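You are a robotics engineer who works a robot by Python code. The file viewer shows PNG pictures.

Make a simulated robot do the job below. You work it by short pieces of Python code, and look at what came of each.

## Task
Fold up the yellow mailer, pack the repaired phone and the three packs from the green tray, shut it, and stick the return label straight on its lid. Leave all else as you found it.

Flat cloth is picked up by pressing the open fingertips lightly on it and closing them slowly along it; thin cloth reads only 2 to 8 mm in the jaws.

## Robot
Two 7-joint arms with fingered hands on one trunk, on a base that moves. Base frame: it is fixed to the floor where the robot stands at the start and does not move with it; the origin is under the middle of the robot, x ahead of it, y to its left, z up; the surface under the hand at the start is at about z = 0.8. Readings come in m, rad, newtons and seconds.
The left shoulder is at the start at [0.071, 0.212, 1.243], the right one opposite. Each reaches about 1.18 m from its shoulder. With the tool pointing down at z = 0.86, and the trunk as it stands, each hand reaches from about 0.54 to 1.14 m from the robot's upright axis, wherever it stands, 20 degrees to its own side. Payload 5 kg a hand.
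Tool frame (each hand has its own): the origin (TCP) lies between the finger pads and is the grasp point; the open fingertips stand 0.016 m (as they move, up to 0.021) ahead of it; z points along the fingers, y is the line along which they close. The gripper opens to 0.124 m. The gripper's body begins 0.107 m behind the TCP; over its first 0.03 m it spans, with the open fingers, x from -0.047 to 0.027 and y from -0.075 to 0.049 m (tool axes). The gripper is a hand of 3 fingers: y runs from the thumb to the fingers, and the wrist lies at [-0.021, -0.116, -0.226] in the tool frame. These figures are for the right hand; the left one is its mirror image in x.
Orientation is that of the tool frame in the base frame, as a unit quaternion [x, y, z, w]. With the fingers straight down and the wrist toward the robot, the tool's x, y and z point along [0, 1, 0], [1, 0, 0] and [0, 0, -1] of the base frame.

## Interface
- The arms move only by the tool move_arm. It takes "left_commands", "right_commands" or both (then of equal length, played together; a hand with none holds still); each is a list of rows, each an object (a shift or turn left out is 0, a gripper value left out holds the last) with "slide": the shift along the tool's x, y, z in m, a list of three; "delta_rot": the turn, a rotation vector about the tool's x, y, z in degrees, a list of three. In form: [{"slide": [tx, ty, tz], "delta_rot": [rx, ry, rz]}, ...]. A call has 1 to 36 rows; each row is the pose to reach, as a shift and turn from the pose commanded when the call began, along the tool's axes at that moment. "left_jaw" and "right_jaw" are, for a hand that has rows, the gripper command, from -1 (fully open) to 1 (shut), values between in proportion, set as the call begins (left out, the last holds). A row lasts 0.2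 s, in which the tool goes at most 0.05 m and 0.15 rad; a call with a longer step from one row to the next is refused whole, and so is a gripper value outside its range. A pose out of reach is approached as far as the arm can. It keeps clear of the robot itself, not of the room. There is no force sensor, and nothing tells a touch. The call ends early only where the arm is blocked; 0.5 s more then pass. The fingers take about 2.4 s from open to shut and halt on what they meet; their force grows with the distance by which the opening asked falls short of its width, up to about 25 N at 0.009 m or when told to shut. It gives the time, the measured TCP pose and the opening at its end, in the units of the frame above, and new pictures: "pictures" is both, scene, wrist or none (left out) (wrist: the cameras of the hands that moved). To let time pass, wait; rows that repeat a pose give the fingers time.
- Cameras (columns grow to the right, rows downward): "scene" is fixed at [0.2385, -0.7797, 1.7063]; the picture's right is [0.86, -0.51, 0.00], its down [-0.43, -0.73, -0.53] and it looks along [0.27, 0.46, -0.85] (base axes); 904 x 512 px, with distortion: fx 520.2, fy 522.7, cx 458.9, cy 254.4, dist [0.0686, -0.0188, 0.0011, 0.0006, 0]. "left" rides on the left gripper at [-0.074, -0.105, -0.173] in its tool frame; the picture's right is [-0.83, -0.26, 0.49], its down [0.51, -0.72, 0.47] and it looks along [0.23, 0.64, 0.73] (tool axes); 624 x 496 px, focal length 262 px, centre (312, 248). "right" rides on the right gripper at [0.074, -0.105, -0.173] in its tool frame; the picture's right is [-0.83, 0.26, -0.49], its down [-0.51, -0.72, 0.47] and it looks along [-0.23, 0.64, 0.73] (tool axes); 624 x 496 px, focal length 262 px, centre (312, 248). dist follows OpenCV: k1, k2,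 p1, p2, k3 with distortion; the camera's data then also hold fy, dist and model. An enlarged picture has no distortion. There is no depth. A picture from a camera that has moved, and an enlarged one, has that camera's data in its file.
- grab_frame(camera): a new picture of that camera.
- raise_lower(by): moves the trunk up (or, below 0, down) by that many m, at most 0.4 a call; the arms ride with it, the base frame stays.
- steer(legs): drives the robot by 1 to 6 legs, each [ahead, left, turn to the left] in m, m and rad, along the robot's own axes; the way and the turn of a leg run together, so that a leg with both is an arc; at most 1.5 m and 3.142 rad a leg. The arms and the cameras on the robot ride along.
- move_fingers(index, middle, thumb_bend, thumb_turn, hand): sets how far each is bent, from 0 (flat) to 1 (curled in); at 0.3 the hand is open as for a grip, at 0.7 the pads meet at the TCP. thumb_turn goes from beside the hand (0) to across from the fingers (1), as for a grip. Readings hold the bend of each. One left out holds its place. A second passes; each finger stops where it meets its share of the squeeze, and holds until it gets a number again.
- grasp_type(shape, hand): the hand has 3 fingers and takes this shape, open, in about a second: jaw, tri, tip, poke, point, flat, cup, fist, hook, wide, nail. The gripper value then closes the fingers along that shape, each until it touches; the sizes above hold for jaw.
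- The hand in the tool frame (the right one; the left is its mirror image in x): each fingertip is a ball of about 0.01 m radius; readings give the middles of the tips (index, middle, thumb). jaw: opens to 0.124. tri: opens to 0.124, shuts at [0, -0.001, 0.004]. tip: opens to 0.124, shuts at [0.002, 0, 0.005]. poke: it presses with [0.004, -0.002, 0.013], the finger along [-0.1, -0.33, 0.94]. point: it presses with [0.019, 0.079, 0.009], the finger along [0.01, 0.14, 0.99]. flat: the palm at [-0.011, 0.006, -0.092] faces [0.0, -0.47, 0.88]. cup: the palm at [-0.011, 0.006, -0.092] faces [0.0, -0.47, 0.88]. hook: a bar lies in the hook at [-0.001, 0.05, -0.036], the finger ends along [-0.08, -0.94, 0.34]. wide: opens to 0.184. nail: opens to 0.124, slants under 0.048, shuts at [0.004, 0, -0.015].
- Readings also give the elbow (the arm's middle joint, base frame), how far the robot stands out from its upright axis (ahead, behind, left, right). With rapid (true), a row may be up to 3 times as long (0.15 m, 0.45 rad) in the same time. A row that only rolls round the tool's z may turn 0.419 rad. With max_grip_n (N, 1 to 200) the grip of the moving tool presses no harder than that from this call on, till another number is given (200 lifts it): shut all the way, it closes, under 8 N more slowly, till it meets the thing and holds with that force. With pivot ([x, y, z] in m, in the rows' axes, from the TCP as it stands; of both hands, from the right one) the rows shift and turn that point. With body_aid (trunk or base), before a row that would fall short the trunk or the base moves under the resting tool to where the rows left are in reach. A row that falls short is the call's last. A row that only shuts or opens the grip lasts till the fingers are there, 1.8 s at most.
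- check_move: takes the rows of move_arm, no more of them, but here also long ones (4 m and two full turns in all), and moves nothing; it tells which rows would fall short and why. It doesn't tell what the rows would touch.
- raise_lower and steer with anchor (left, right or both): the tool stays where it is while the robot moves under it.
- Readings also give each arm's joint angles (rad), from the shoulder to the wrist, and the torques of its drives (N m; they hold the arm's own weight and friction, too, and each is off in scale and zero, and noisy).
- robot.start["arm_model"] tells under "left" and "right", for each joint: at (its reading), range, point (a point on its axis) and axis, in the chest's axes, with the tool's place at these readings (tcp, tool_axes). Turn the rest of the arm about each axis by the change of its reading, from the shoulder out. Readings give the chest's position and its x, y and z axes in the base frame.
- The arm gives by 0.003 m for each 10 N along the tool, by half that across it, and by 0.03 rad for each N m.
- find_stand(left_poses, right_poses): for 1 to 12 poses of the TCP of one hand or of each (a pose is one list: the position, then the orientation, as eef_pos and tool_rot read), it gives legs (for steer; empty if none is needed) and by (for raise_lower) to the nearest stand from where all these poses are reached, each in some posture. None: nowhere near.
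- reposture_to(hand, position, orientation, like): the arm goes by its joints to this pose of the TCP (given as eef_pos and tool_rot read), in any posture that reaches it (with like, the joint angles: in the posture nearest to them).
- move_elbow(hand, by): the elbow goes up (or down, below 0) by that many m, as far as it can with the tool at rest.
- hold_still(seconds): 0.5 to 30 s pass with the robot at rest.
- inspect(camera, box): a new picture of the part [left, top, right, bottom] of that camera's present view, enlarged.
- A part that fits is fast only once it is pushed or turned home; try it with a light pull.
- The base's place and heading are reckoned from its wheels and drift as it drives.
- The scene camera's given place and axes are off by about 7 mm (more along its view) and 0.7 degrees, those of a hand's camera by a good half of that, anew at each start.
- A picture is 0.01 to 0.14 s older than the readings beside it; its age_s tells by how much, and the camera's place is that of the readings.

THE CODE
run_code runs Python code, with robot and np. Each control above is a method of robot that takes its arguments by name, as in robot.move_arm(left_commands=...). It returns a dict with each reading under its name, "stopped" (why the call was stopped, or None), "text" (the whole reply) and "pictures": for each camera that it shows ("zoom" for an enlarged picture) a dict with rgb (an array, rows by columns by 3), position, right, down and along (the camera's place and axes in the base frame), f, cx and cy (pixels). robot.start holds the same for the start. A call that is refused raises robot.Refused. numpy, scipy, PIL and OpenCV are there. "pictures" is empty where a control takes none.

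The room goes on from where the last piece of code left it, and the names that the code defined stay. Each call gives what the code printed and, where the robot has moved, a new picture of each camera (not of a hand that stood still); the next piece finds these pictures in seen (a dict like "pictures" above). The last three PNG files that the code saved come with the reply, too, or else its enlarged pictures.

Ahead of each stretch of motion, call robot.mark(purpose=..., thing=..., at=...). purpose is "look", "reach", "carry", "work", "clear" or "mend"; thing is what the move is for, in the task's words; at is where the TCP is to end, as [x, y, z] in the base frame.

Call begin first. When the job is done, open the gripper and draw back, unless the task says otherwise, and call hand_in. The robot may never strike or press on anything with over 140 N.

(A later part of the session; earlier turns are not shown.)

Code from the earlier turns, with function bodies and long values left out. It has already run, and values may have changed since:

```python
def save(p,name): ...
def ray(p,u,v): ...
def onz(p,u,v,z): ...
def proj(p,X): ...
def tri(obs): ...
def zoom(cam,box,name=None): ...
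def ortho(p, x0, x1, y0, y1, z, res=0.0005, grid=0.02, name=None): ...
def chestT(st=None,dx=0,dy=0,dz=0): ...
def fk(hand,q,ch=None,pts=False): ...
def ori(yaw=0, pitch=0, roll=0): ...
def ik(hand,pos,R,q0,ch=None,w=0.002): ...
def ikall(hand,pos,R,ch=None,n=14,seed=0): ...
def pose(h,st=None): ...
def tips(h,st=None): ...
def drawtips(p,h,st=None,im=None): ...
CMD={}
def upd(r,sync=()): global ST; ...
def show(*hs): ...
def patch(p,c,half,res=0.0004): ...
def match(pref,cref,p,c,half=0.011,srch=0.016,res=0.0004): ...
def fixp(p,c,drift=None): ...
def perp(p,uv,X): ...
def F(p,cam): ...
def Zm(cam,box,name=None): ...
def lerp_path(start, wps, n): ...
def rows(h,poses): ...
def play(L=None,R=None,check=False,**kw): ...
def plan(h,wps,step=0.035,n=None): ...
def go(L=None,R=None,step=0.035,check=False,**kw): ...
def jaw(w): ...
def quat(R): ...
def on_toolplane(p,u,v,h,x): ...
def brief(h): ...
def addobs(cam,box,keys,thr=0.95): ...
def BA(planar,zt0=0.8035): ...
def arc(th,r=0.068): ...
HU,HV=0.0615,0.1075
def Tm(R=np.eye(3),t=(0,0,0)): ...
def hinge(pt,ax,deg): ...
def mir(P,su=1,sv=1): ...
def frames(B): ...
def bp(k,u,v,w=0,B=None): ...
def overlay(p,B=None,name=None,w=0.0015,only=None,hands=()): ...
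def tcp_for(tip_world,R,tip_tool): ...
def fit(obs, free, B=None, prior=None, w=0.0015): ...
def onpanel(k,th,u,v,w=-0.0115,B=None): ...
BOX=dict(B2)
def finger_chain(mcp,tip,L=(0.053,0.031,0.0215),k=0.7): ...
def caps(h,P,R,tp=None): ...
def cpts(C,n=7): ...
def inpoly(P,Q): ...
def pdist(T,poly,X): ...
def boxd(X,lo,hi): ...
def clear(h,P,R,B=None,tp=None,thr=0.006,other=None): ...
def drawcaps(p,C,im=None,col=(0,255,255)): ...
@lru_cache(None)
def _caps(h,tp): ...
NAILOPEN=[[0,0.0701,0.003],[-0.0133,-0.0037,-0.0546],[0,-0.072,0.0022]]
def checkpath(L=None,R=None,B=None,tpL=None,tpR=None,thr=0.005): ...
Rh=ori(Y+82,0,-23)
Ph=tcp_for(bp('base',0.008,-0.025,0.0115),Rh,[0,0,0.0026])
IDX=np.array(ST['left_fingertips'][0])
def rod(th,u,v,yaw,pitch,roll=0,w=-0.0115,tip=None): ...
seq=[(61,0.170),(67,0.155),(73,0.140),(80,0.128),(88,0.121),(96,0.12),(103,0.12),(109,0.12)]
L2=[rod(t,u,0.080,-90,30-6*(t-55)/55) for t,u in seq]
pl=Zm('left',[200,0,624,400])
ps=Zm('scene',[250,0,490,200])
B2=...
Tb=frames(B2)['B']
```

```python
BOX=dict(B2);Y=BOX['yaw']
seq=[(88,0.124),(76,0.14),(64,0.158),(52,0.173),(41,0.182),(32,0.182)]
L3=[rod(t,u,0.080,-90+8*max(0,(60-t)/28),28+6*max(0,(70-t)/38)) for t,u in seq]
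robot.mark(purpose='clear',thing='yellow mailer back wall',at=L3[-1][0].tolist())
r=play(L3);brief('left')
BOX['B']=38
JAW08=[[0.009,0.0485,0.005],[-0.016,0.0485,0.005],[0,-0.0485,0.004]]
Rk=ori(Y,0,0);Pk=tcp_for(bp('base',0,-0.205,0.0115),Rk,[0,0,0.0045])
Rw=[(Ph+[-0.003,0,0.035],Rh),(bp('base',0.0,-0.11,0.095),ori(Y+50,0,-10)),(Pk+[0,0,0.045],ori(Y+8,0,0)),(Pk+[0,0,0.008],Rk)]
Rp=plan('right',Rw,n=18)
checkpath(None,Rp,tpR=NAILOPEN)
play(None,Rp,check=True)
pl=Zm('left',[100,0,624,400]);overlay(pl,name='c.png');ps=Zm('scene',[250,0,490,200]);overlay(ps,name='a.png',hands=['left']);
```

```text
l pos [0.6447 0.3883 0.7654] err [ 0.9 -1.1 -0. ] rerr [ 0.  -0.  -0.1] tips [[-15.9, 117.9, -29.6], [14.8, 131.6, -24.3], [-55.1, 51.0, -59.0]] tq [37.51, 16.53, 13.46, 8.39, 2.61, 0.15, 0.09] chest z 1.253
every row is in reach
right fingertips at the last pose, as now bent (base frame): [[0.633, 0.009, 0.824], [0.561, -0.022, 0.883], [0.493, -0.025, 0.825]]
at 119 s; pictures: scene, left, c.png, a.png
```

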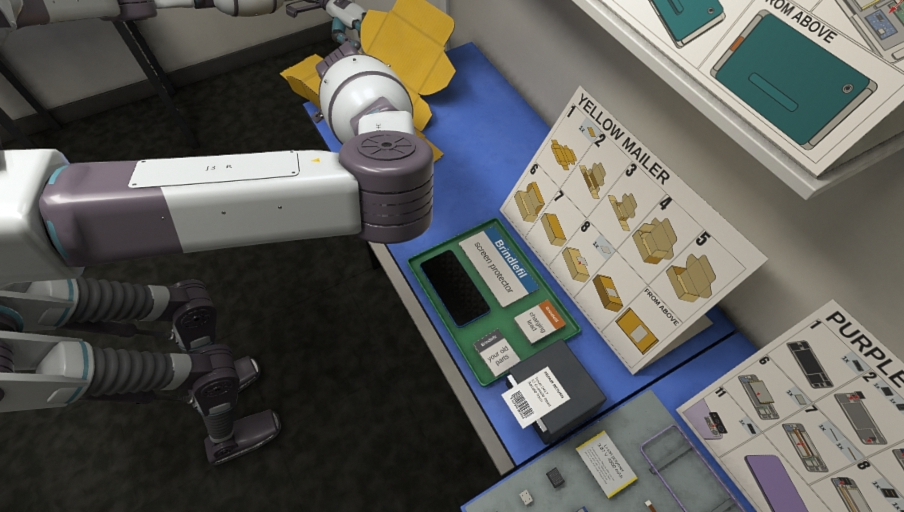

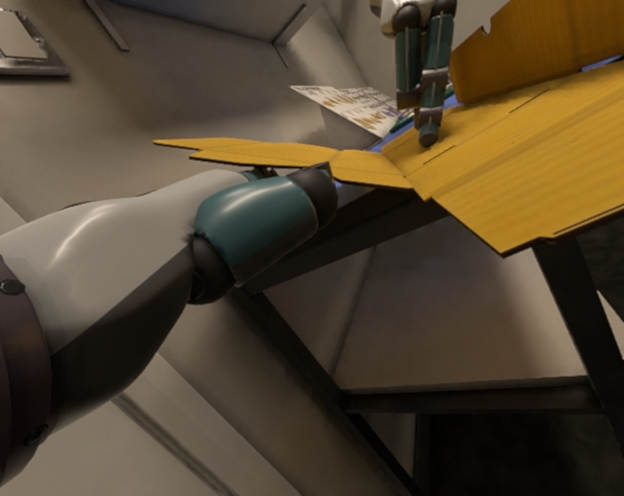

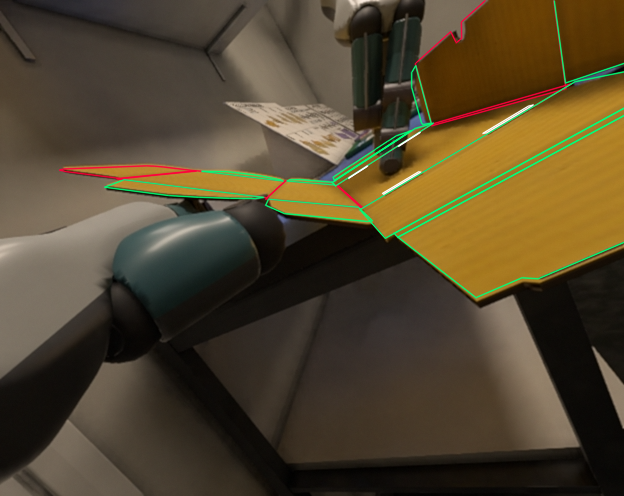

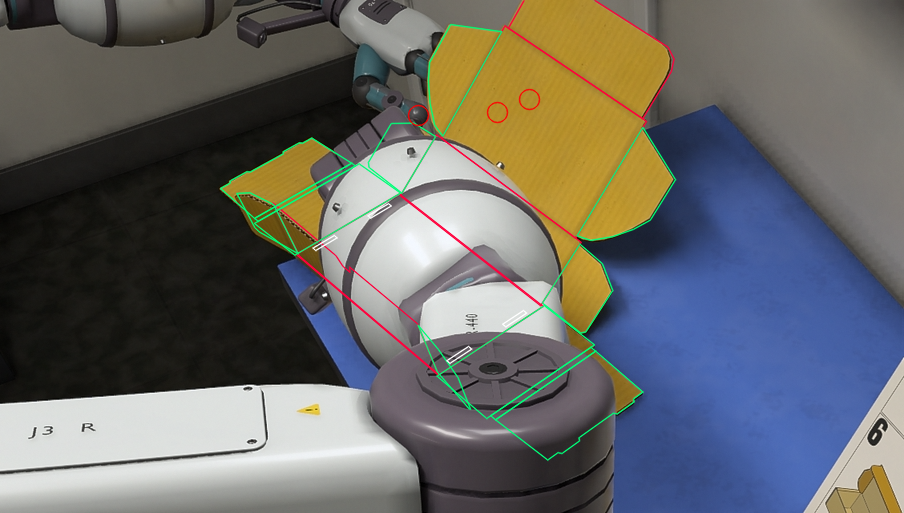

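```python
robot.mark(purpose='reach',thing='yellow mailer right side flap',at=Pk.tolist())
r=play([rod(37,0.182,0.080,-83,33)],Rp,right_jaw=jaw(0.074));brief('right')
ps=Zm('scene',[250,0,490,200]);overlay(ps,name='a.png',hands=['right']);pr=Zm('right',[0,0,450,420]);overlay(pr,name='b.png',hands=['right']);
```

```text
r pos [ 0.5591 -0.0079  0.8256] err [-2.4  0.3 -0.4] rerr [ 0.2 -0.3  0.1] tips [[0.3, 46.1, 5.1], [-13.6, -4.0, -56.2], [-0.3, -49.4, 4.0]] tq [40.52, 2.1, 19.21, 5.96, -1.09, 0.43, 0.27] chest z 1.2522
at 124 s; pictures: scene, right, left, a.png, b.png
```

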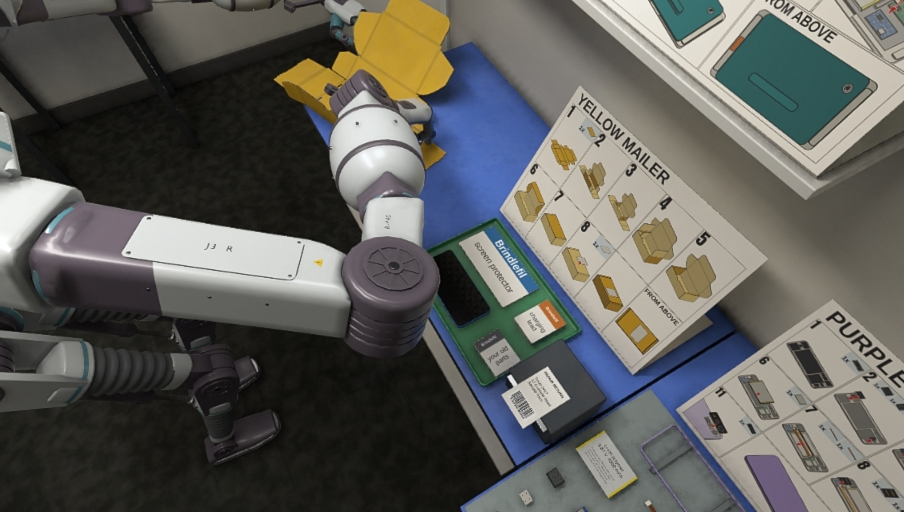

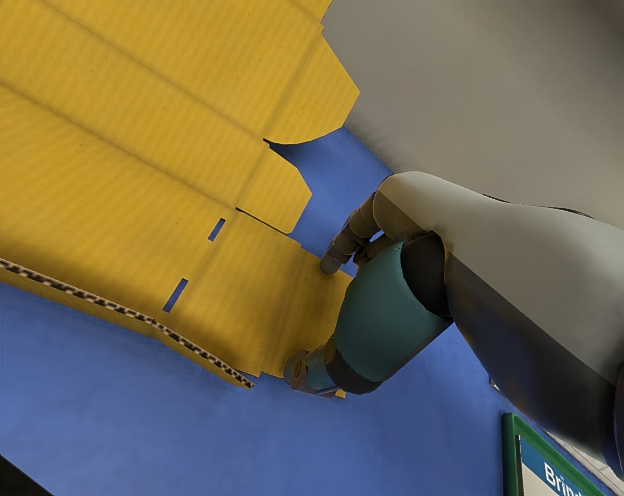

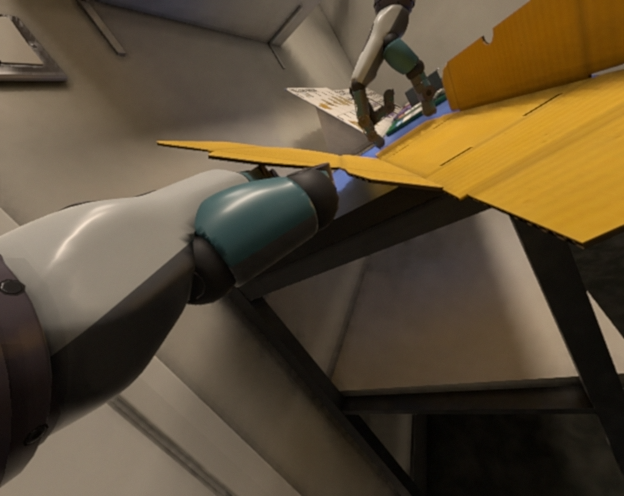

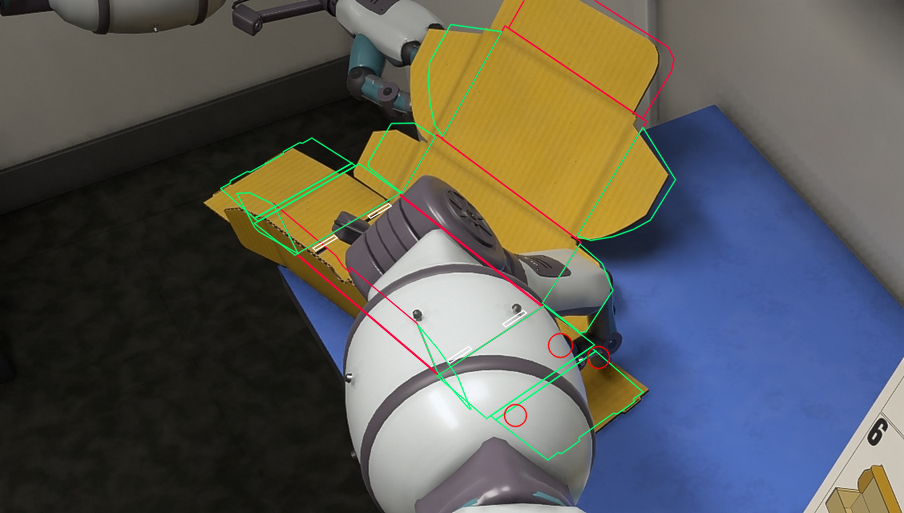

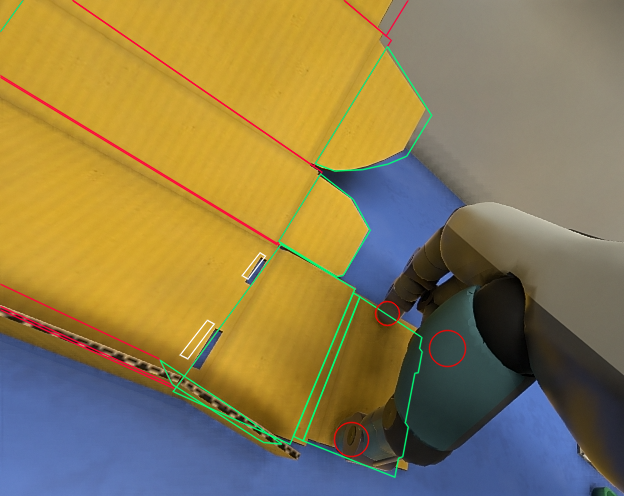

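```python
BOX=fit([(ps,'iR',0.0555,-0.2485,649,388),(ps,'iL',-0.0555,0.2485,203,203),(ps,'iL',0.0555,0.2485,297,147),(ps,'dR',0.2215,-0.156,668,174),(ps,'dL',0.2215,0.156,430,29),(ps,'eBL',0.112,0.162,374,131),(pr,'base',0.0325,-0.1012,256,271),(pr,'base',-0.0325,-0.1012,208,349),(pr,'dR',0.2215,-0.156,423,109),(pr,'iR',-0.0555,-0.2485,407,469),(pr,'eBR',0.112,-0.162,368,229)],['x','y','yaw','B'])
Y=BOX['yaw'];Rk=ori(Y,0,0);Pk=tcp_for(bp('base',0.001,-0.205,0.0115),Rk,[0,0,0.0045])
r=go(R=[(Pk+[0,0,0.003],Rk),(Pk-[0,0,0.012],Rk)],step=0.006);brief('right')
pr=Zm('right',[0,0,450,420]);overlay(pr,name='b.png',hands=['right']);
ths=[44,54,65,76,87,98,108,117,125]
L4=[rod(t,0.182,0.080,-90+7*max(0,(65-t)/28),33-8*min(1,(t-37)/60)) for t in ths]
for t,(p,R) in zip(ths,L4):
    b={**BOX,'B':t-3,'lid':6}
    print(t,{k:v for k,v in clear('left',p,R,b,other=caps('right',*pose('right'))).items()},{k:v for k,v in clear('right',*pose('right'),b,thr=0.015).items() if 'table' not in k and 'iR' not in k and 'rR' not in k})
```

```text
{'x': 0.5056, 'y': 0.1841, 'yaw': 17.2575, 'B': 38.4307} res mm [0.3 1.6 4.7 1.4 0.1 0.4 1.3 1.7 2.  0.8 1. ]
r pos [ 0.5677 -0.0089  0.8182] err [ 0.4  2.5 12.2] rerr [0.6 0.  0.1] tips [[0.3, 46.1, 5.1], [-13.6, -4.0, -56.2], [0.0, -48.5, 4.1]] tq [26.24, 2.64, 5.88, 2.0, 0.55, -0.56, -0.1] chest z 1.2525
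44 {'idx2~lid': -9.1, 'idx3~lid': -7.9, 'idx1~dL': -13.3, 'idx2~dL': -12.6, 'idx3~dL': -8.0} {}
54 {'idx2~lid': -7.4, 'idx3~lid': -6.2, 'idx1~dL': -11.4, 'idx2~dL': -10.9, 'idx3~dL': -6.3} {}
65 {'idx2~lid': -5.1, 'idx3~lid': -3.9, 'idx1~dL': -6.5, 'idx2~dL': -6.0, 'idx3~dL': -3.9} {}
76 {'idx2~lid': -3.2, 'idx3~lid': -2.0, 'idx1~dL': -3.0, 'idx2~dL': -3.2, 'idx3~dL': -2.0} {}
87 {'idx2~lid': -1.1, 'idx3~lid': -1.3, 'idx1~dL': 1.1, 'idx2~dL': -1.1, 'idx3~dL': 0.1} {}
98 {'idx2~lid': 1.1, 'idx3~lid': -1.4, 'idx1~dL': 5.4, 'idx2~dL': 1.1, 'idx3~dL': 2.1} {}
108 {'idx2~lid': 3.0, 'idx3~lid': -1.4, 'idx2~dL': 3.0, 'idx3~dL': 3.6} {}
117 {'idx2~lid': 4.6, 'idx3~lid': -1.5, 'idx2~dL': 4.6, 'idx3~dL': 4.6} {}
125 {'idx2~lid': 5.9, 'idx3~lid': -1.5, 'idx2~dL': 5.9, 'idx3~dL': 5.4} {}
at 126 s; pictures: scene, right, b.png
```

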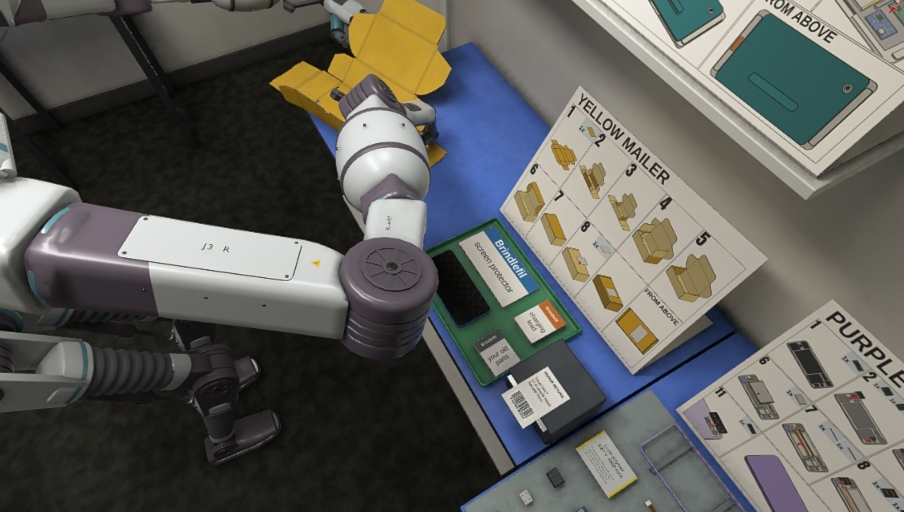

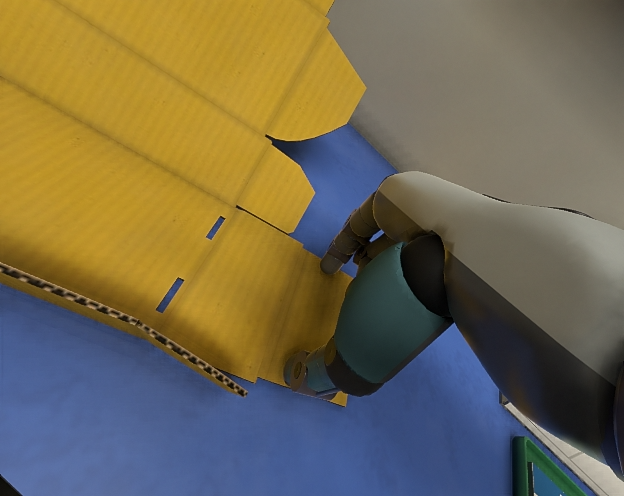

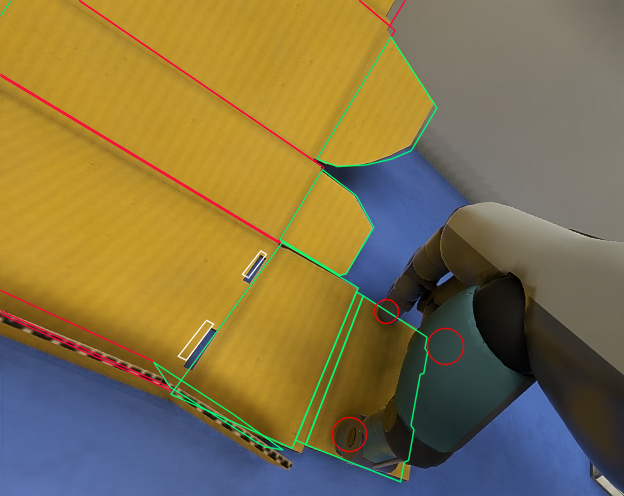

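```python
ps=Zm('scene',[250,0,490,200]);overlay(ps,name='a.png',hands=['left']);pl=Zm('left',[100,0,624,400]);overlay(pl,name='c.png');
```

```text
at 126 s; pictures: a.png, c.png
```

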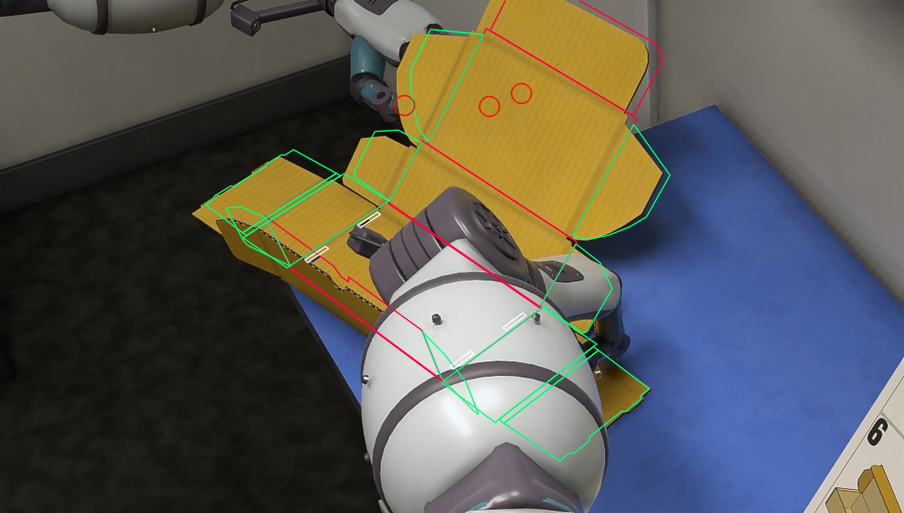

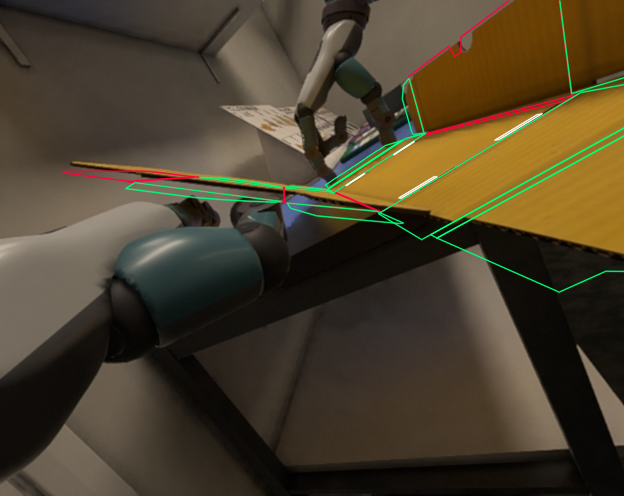

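```python
BOX=fit([(ps,'iR',0.0555,-0.2485,650,388),(ps,'iL',-0.0555,0.2485,192,213),(ps,'iL',0.0555,0.2485,280,157),(ps,'dR',0.2215,-0.156,663,171),(ps,'dL',0.2215,0.156,414,35),(ps,'eBL',0.112,0.162,362,138),(pr,'base',0.0325,-0.1012,256,268),(pr,'base',-0.0325,-0.1012,200,348),(pr,'dR',0.2215,-0.156,436,104),(pr,'iR',-0.0555,-0.2485,408,480),(pr,'eBR',0.112,-0.162,373,227)],['x','y','yaw','B','oL'])
print(bp('base',-HU,HV),bp('base',HU,HV))
L4=[rod(t,0.182,0.078,-90+7*max(0,(65-t)/28),33-8*min(1,(t-37)/60)) for t in [38]+ths]
robot.mark(purpose='work',thing='yellow mailer back wall',at=L4[-1][0].tolist())
r=play(L4[:6]);brief('left');brief('right')
BOX['B']=84
ps=Zm('scene',[250,0,490,200]);overlay(ps,name='a.png',hands=['left']);pl=Zm('left',[100,0,624,400]);overlay(pl,name='c.png');
```

```text
{'x': 0.4992, 'y': 0.1782, 'yaw': 19.5819, 'B': 39.7845, 'oL': -2.9275} res mm [1.4 0.9 0.8 1.3 2.3 0.4 1.  0.5 1.5 0.7 0.5]
[0.4052 0.2588 0.802 ] [0.5211 0.3    0.802 ]
l pos [0.5333 0.3695 0.8427] err [ 1.5 -0.5  0.1] rerr [-0.1 -0.   0.2] tips [[-15.0, 118.6, -30.7], [14.8, 131.6, -24.3], [-54.9, 50.8, -59.7]] tq [31.76, 20.11, 16.72, 5.39, 2.24, 0.16, -0.12] chest z 1.2529
r pos [ 0.5664 -0.0109  0.8179] err [-0.9  0.5 11.9] rerr [0.5 0.2 0.1] tips [[-0.6, 46.9, 4.2], [-13.6, -4.0, -56.2], [-0.1, -47.7, 4.3]] tq [26.16, 2.72, 6.03, 2.37, 0.03, -0.32, 0.14] chest z 1.2529
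at 128 s; pictures: scene, left, a.png, c.png
```

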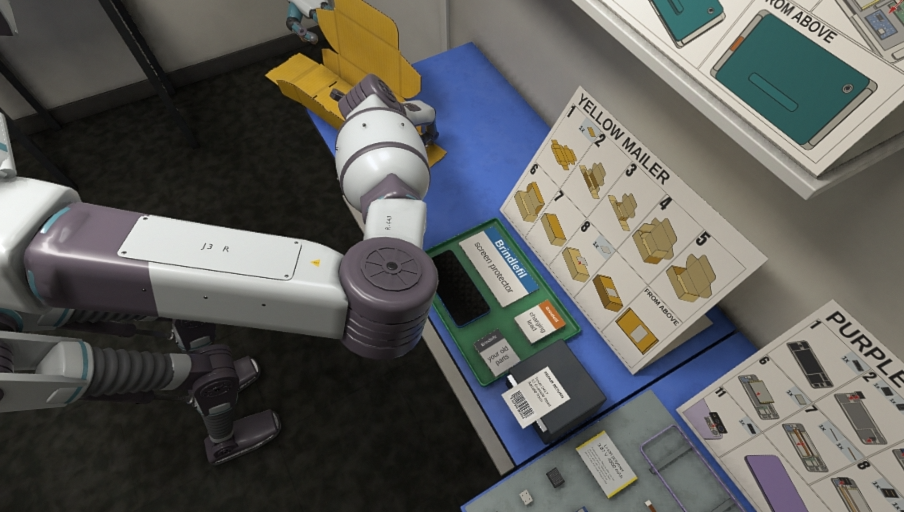

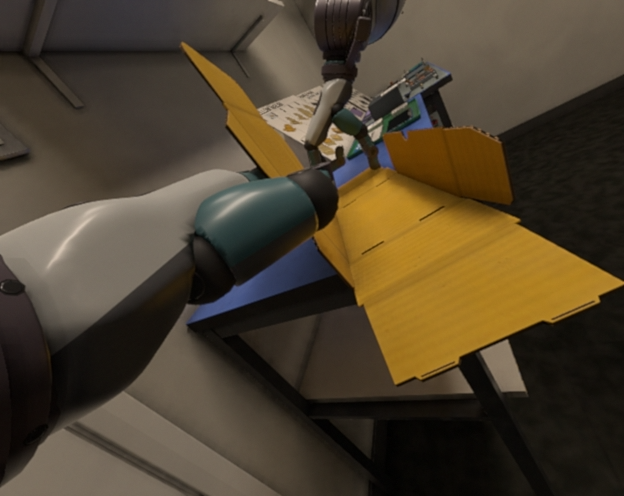

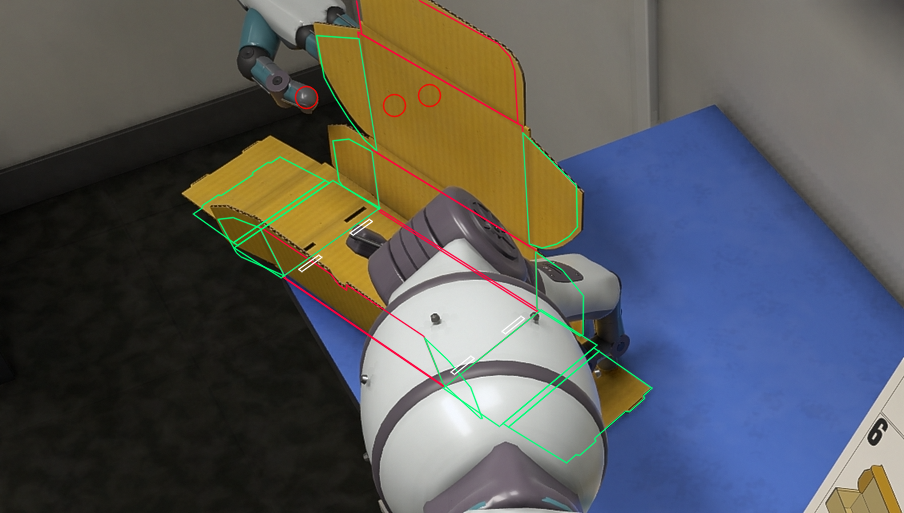

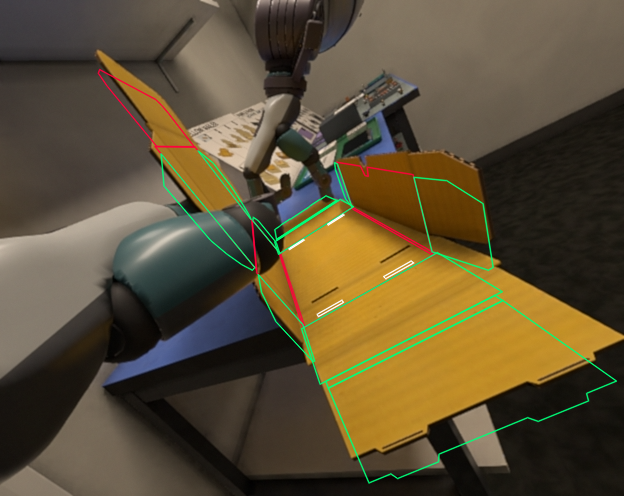

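```python
r=play(L4[6:]);brief('left');brief('right')
BOX['B']=121;BOX['lid']=6
ps=Zm('scene',[250,0,490,200]);overlay(ps,name='a.png',hands=['left']);pl=Zm('left',[200,0,624,400]);overlay(pl,name='c.png');pr=Zm('right',[0,0,450,420]);overlay(pr,name='b.png',hands=['right']);
```

```text
l pos [0.4568 0.3452 0.8324] err [-1.4 -0.5  2.1] rerr [0.1 0.1 0.2] tips [[-14.5, 119.5, -29.6], [14.8, 131.6, -24.3], [-54.9, 50.8, -59.7]] tq [23.52, 22.42, 17.41, 5.63, 1.99, -0.02, -0.17] chest z 1.2538
r pos [ 0.566  -0.0108  0.8184] err [-1.3  0.6 12.4] rerr [ 0.6 -0.4  0.5] tips [[-0.3, 46.7, 5.9], [-13.6, -4.0, -56.2], [0.1, -48.4, 2.8]] tq [26.22, 4.09, 6.83, 0.41, 0.01, -0.79, 0.07] chest z 1.2538
at 130 s; pictures: scene, right, left, a.png, c.png, b.png
```

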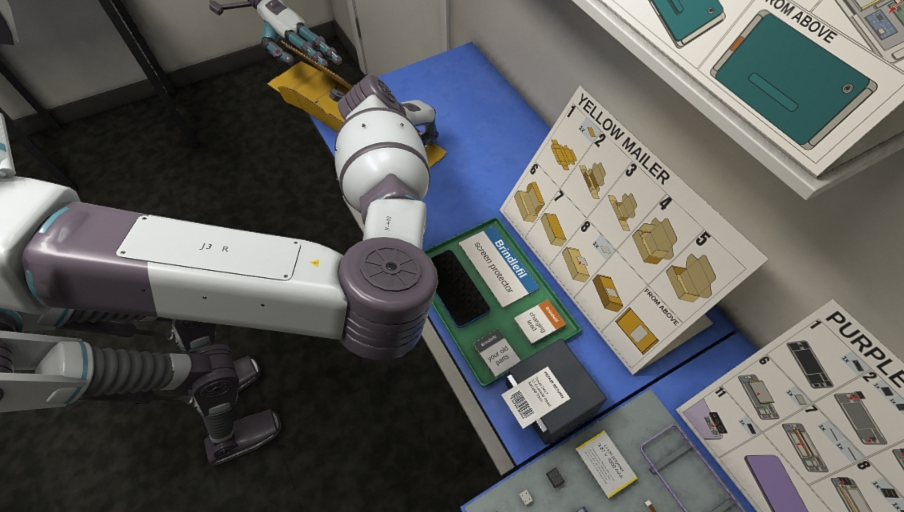

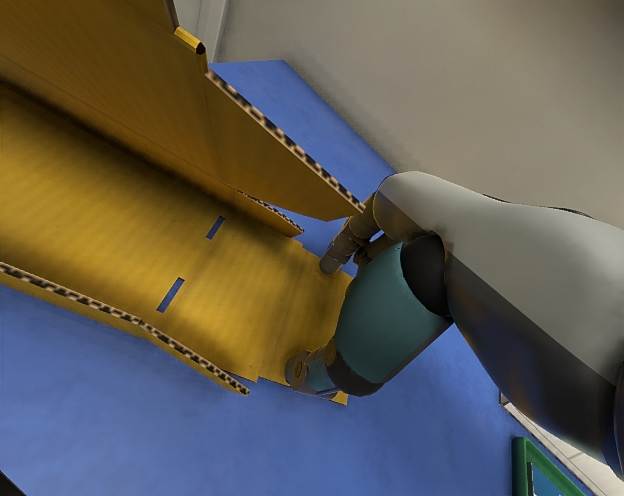

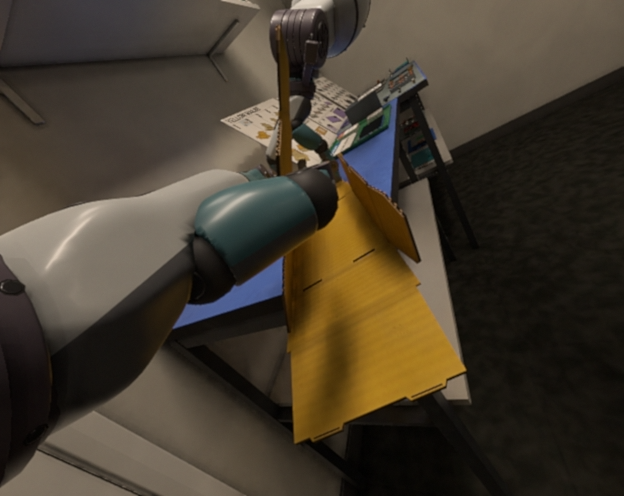

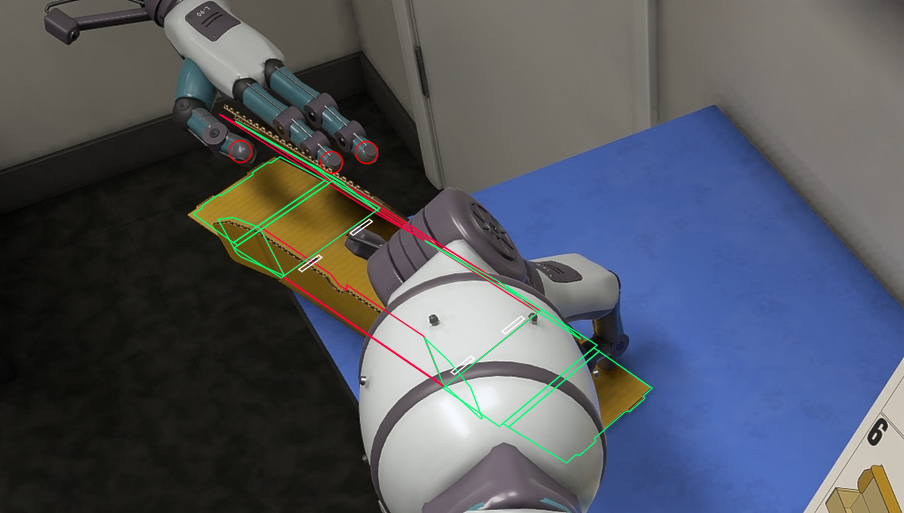

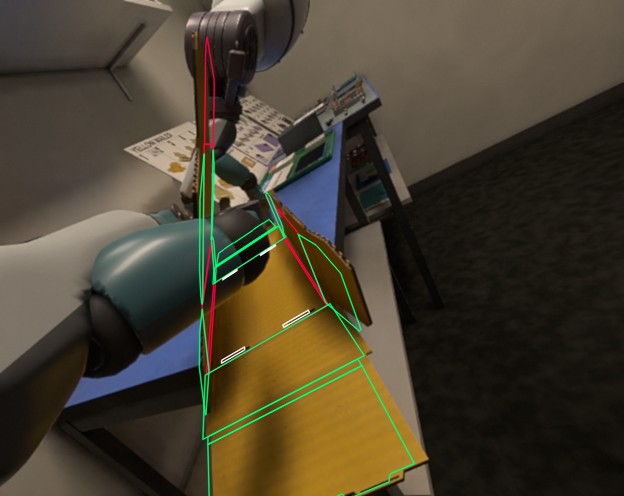

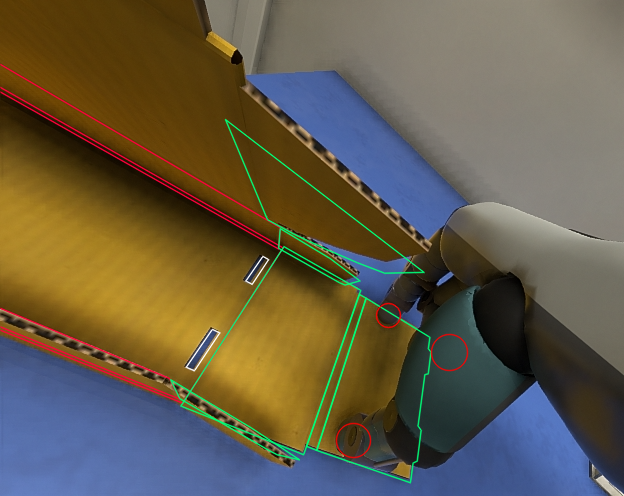

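```python
BOX.update(x=0.498,yaw=19.9,B=119,lid=4)
seq=[(123,0.165,0.082,24,0),(125,0.147,0.084,22,0),(127,0.131,0.085,19,4),(130,0.121,0.085,15,10),(135,0.119,0.085,10,18),(140,0.119,0.085,6,24),(144,0.119,0.085,3,28),(147,0.119,0.085,2,30)]
for sgn in(1,-1):
  print(sgn)
  for t,u,v,pt,rl in seq:
    p,R=rod(t,u,v,-90,pt,sgn*rl,w=-0.0095);e=-23*max(0,(t-122)/25)
    b={**BOX,'B':t,'lid':2,'eBL':e,'eBR':e}
    print(t,clear('left',p,R,b,thr=0.005))
Rk2=ori(Y,0,8);Pk2=tcp_for(CMD['right'][0]+Rk@[0,0,0.0045],Rk2,[0,0,0.0045])
for t in(130,140,148): print({k:v for k,v in clear('right',Pk2+[0,0,0.012],Rk2,{**BOX,'B':t},thr=0.04).items() if k[-1] in 'kdR' and k[:3] in('cam','wri','pal')})
```

```text
1
123 {'idx3~lid': 0.1}
125 {'idx3~lid': -0.6, 'idx3~dL': 4.4}
127 {'idx3~B': -1.2, 'idx3~lid': -1.2, 'idx3~dL': 3.7}
130 {'idx3~B': -1.3, 'idx3~lid': 2.1, 'idx3~dL': 4.8}
135 {'idx3~B': -1.3, 'idx3~lid': 3.0}
140 {'idx3~B': -1.4, 'idx3~lid': 2.9}
144 {'idx3~B': -1.4, 'idx3~lid': 2.9, 'th3~dL': 3.0}
147 {'idx3~B': -1.5, 'idx3~lid': 3.0, 'th3~dL': 1.2}
-1
123 {'idx3~lid': 0.1}
125 {'idx3~lid': -0.6, 'idx3~dL': 4.4}
127 {'idx3~B': -1.3, 'idx3~lid': -1.3, 'idx3~dL': 4.2}
130 {'idx3~B': -1.6, 'idx3~lid': 2.1, 'th3~dL': 1.9}
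135 {'idx3~B': -2.0, 'idx3~lid': 3.5, 'th3~dL': 1.9}
140 {'idx3~B': -2.3, 'mid3~B': 1.9, 'idx3~lid': 3.3}
144 {'idx3~B': -2.6, 'mid3~B': -3.2, 'idx3~lid': 3.1}
147 {'idx3~B': -2.8, 'mid3~B': -6.1, 'idx3~lid': 3.0}
{'cam~tuck': 39.9}
{}
{}
at 130 s; pictures: none, as the robot has not moved
```

```python
L5=[rod(t,u,v,-90,pt,-0.5*rl,w=-0.0095) for t,u,v,pt,rl in seq]
for (t,*_),(p,R) in zip(seq,L5):
    e=-23*max(0,(t-122)/25);print(t,clear('left',p,R,{**BOX,'B':t,'lid':2,'eBL':e,'eBR':e},thr=0.004))
robot.mark(purpose='work',thing='yellow mailer back wall',at=L5[-1][0].tolist())
r=play(L5);brief('left');brief('right')
BOX['B']=140;BOX['lid']=2
ps=Zm('scene',[230,0,470,200]);overlay(ps,name='a.png',hands=['left']);pl=Zm('left',[200,0,624,400]);overlay(pl,name='c.png');pr=Zm('right',[0,0,450,420]);overlay(pr,name='b.png',hands=['right']);
```

```text
123 {'idx3~lid': 0.1}
125 {'idx3~lid': -0.6}
127 {'idx3~B': -1.3, 'idx3~lid': -1.3}
130 {'idx3~B': -1.5, 'idx3~lid': 2.1}
135 {'idx3~B': -1.8, 'idx3~lid': 3.5, 'th3~dL': -1.1}
140 {'idx3~B': -2.1, 'idx3~lid': 3.4, 'th3~dL': 3.2}
144 {'idx3~B': -2.3, 'idx3~lid': 3.3}
147 {'idx3~B': -2.4, 'mid3~B': 2.0, 'idx3~lid': 3.3}
l pos [0.4544 0.3775 0.8069] err [1.6 1.7 2.8] rerr [-1.1 -0.4  0.5] tips [[-14.5, 121.6, -34.9], [14.8, 131.6, -24.3], [-54.1, 55.0, -61.1]] tq [27.93, 13.7, 15.52, 6.99, 2.17, 0.6, -0.09] chest z 1.2517
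r pos [ 0.5666 -0.0107  0.8182] err [-0.7  0.7 12.2] rerr [ 0.4 -0.   0.7] tips [[-0.6, 46.9, 4.7], [-13.6, -4.0, -56.2], [-2.0, -48.5, 3.7]] tq [26.27, 3.5, 6.04, 1.87, 0.39, -0.64, 0.13] chest z 1.2517
at 132 s; pictures: scene, right, left, a.png, c.png, b.png
```

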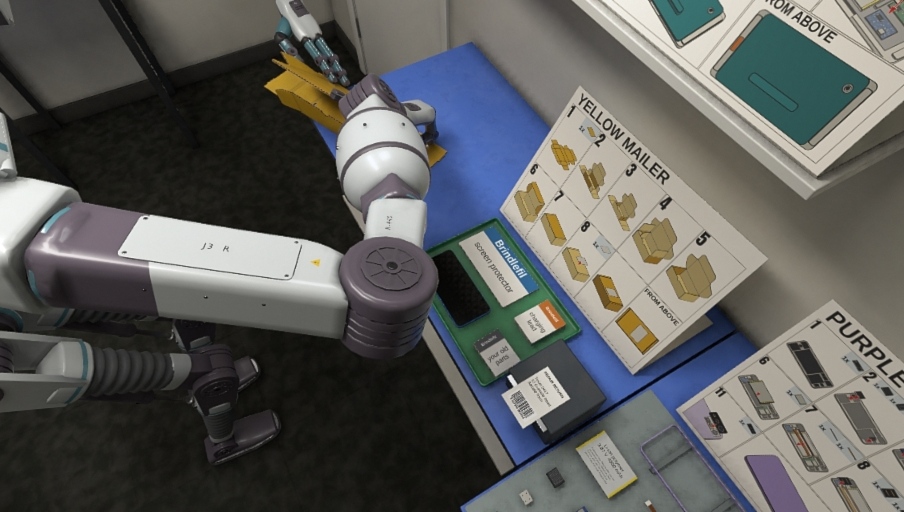

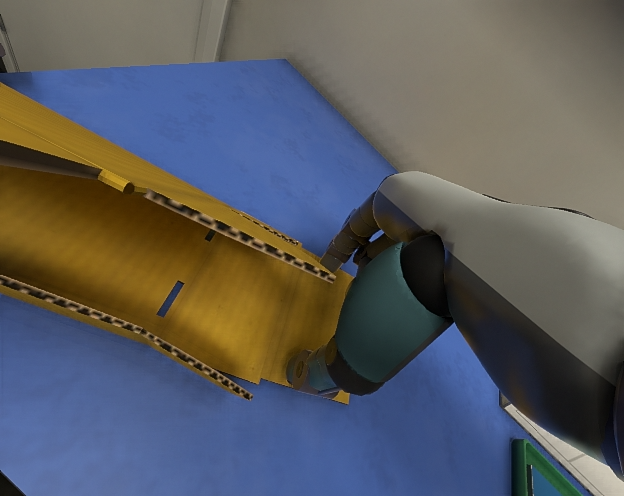

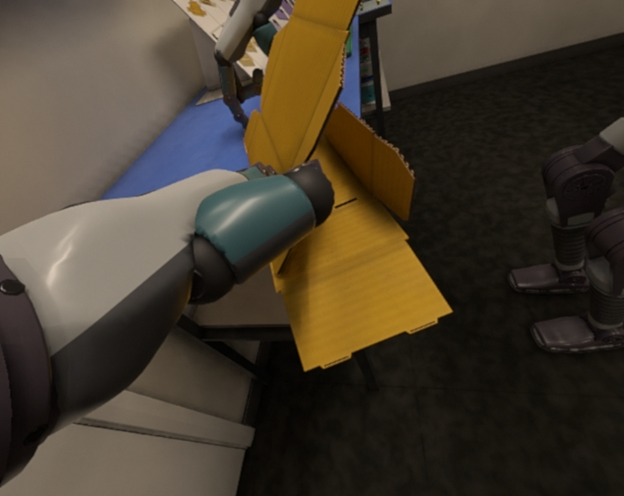

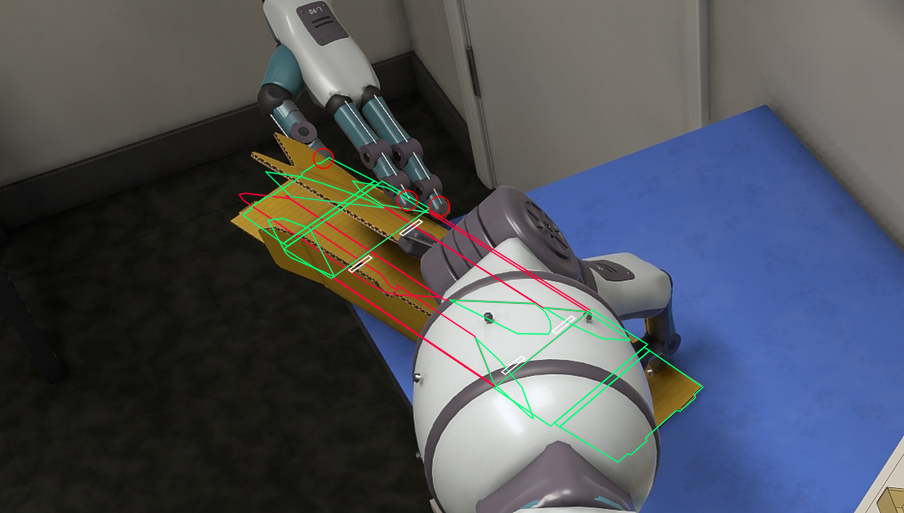

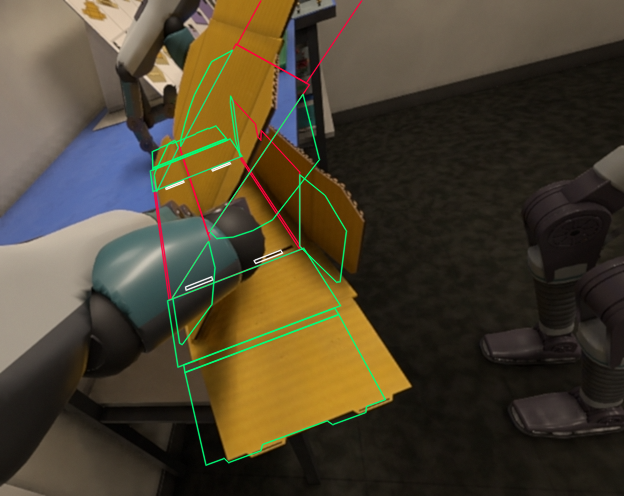

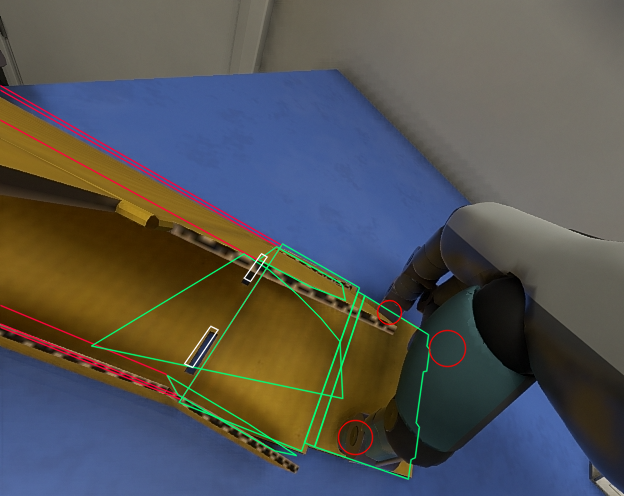

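```python
B2=fit([(ps,'iR',0.0555,-0.2485,703,387),(ps,'iL',-0.0555,0.2485,231,222),(pl,'iL',-0.0555,0.2485,410,386),(pl,'iL',0.0555,0.2485,227,460),(pr,'base',-0.0325,-0.1012,201,353),(pr,'iR',-0.0555,-0.2485,411,478),(pr,'dR',0.2215,-0.156,393,327,0),(pr,'lid',0.2485,-0.0975,153,220,0),(pl,'lid',0.2485,0.0975,281,38,0)],['x','y','yaw','B','oL','rx'],{**BOX,'B':132})
Tb=frames(B2)['B'];print([(np.linalg.inv(Tb)@np.r_[t,1])[:3] for t in tips('left')])
overlay(pl,B2,name='c.png');overlay(ps,B2,name='a.png');
```

```text
{'x': 0.4915, 'y': 0.1756, 'yaw': 21.7692, 'B': 130.0085, 'oL': -2.9001, 'rx': 0.4173} res mm [1.2 0.1 1.2 1.9 0.8 1.3 0.7 0.3 2.1]
[array([ 0.1164,  0.0823, -0.0097]), array([ 0.0869,  0.0709, -0.0181]), array([ 0.16  ,  0.1515, -0.0067])]
at 132 s; pictures: c.png, a.png
```

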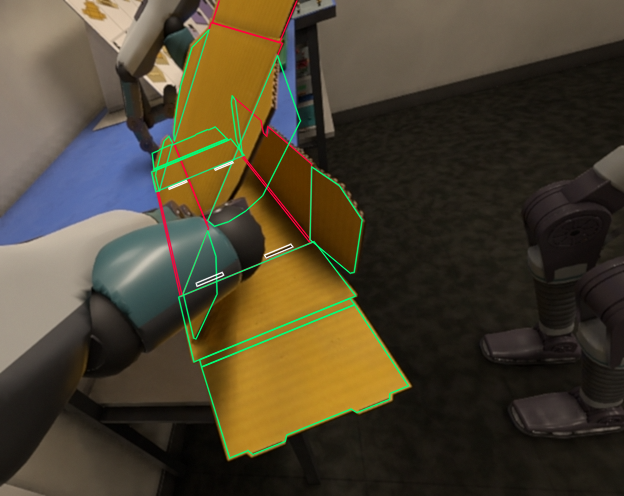

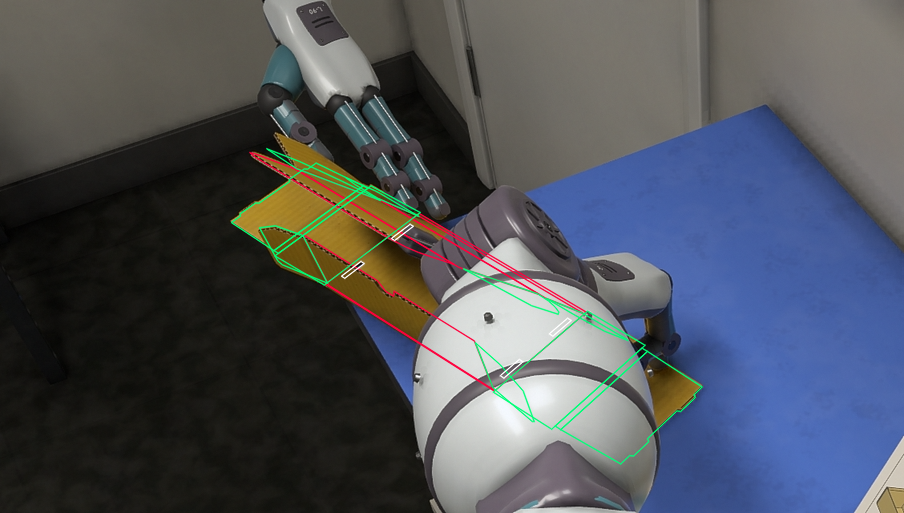

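```python
BOX=dict(B2)
t0=CMD['left'][0]+CMD['left'][1]@IDX   # commanded index tip
Tb=frames(BOX);eu,ev=Tb['base'][:3,0],Tb['base'][:3,1];up=Tb['B'][:3,0];ez=np.array([0,0,1.])
def at(t,pt,rl): R=ori(BOX['yaw']-91,pt,rl);return (tcp_for(t,R,IDX),R)
t1=t0+0.008*ev+0.007*up
dn=-ez*np.cos(0.3)-eu*np.sin(0.3)
L6=[at(t0+0.006*ev+0.003*up,1,-15),at(t1,-5,-17),at(t1+0.003*dn,-12,-18),at(t1+0.008*dn-0.003*ev,-18,-18),at(t1+0.014*dn-0.005*ev,-20,-18),at(t1+0.020*dn-0.006*ev,-20,-18)]
r=play(L6);brief('left');brief('right')
BOX['B']=140
ps=Zm('scene',[230,0,470,200]);overlay(ps,name='a.png',hands=['left']);pl=Zm('left',[200,0,624,400]);overlay(pl,name='c.png');pr=Zm('right',[0,0,450,420]);overlay(pr,name='b.png',hands=['right']);
```

```text
l pos [0.4521 0.3819 0.8397] err [1.5 0.2 5.8] rerr [-1.6 -0.7  0.9] tips [[-15.4, 120.6, -33.0], [14.8, 131.6, -24.3], [-77.3, 46.4, -68.3]] tq [28.85, 6.77, 13.38, 6.42, 1.45, 0.12, -0.48] chest z 1.2518
r pos [ 0.5669 -0.0096  0.8172] err [-0.4  1.8 11.2] rerr [ 0.5 -0.3  0.8] tips [[-0.3, 45.8, 5.4], [-13.6, -4.0, -56.2], [0.4, -45.8, 4.5]] tq [24.93, 2.39, 5.86, 1.94, 0.73, -0.94, 0.12] chest z 1.2518
at 134 s; pictures: scene, left, a.png, c.png, b.png
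```

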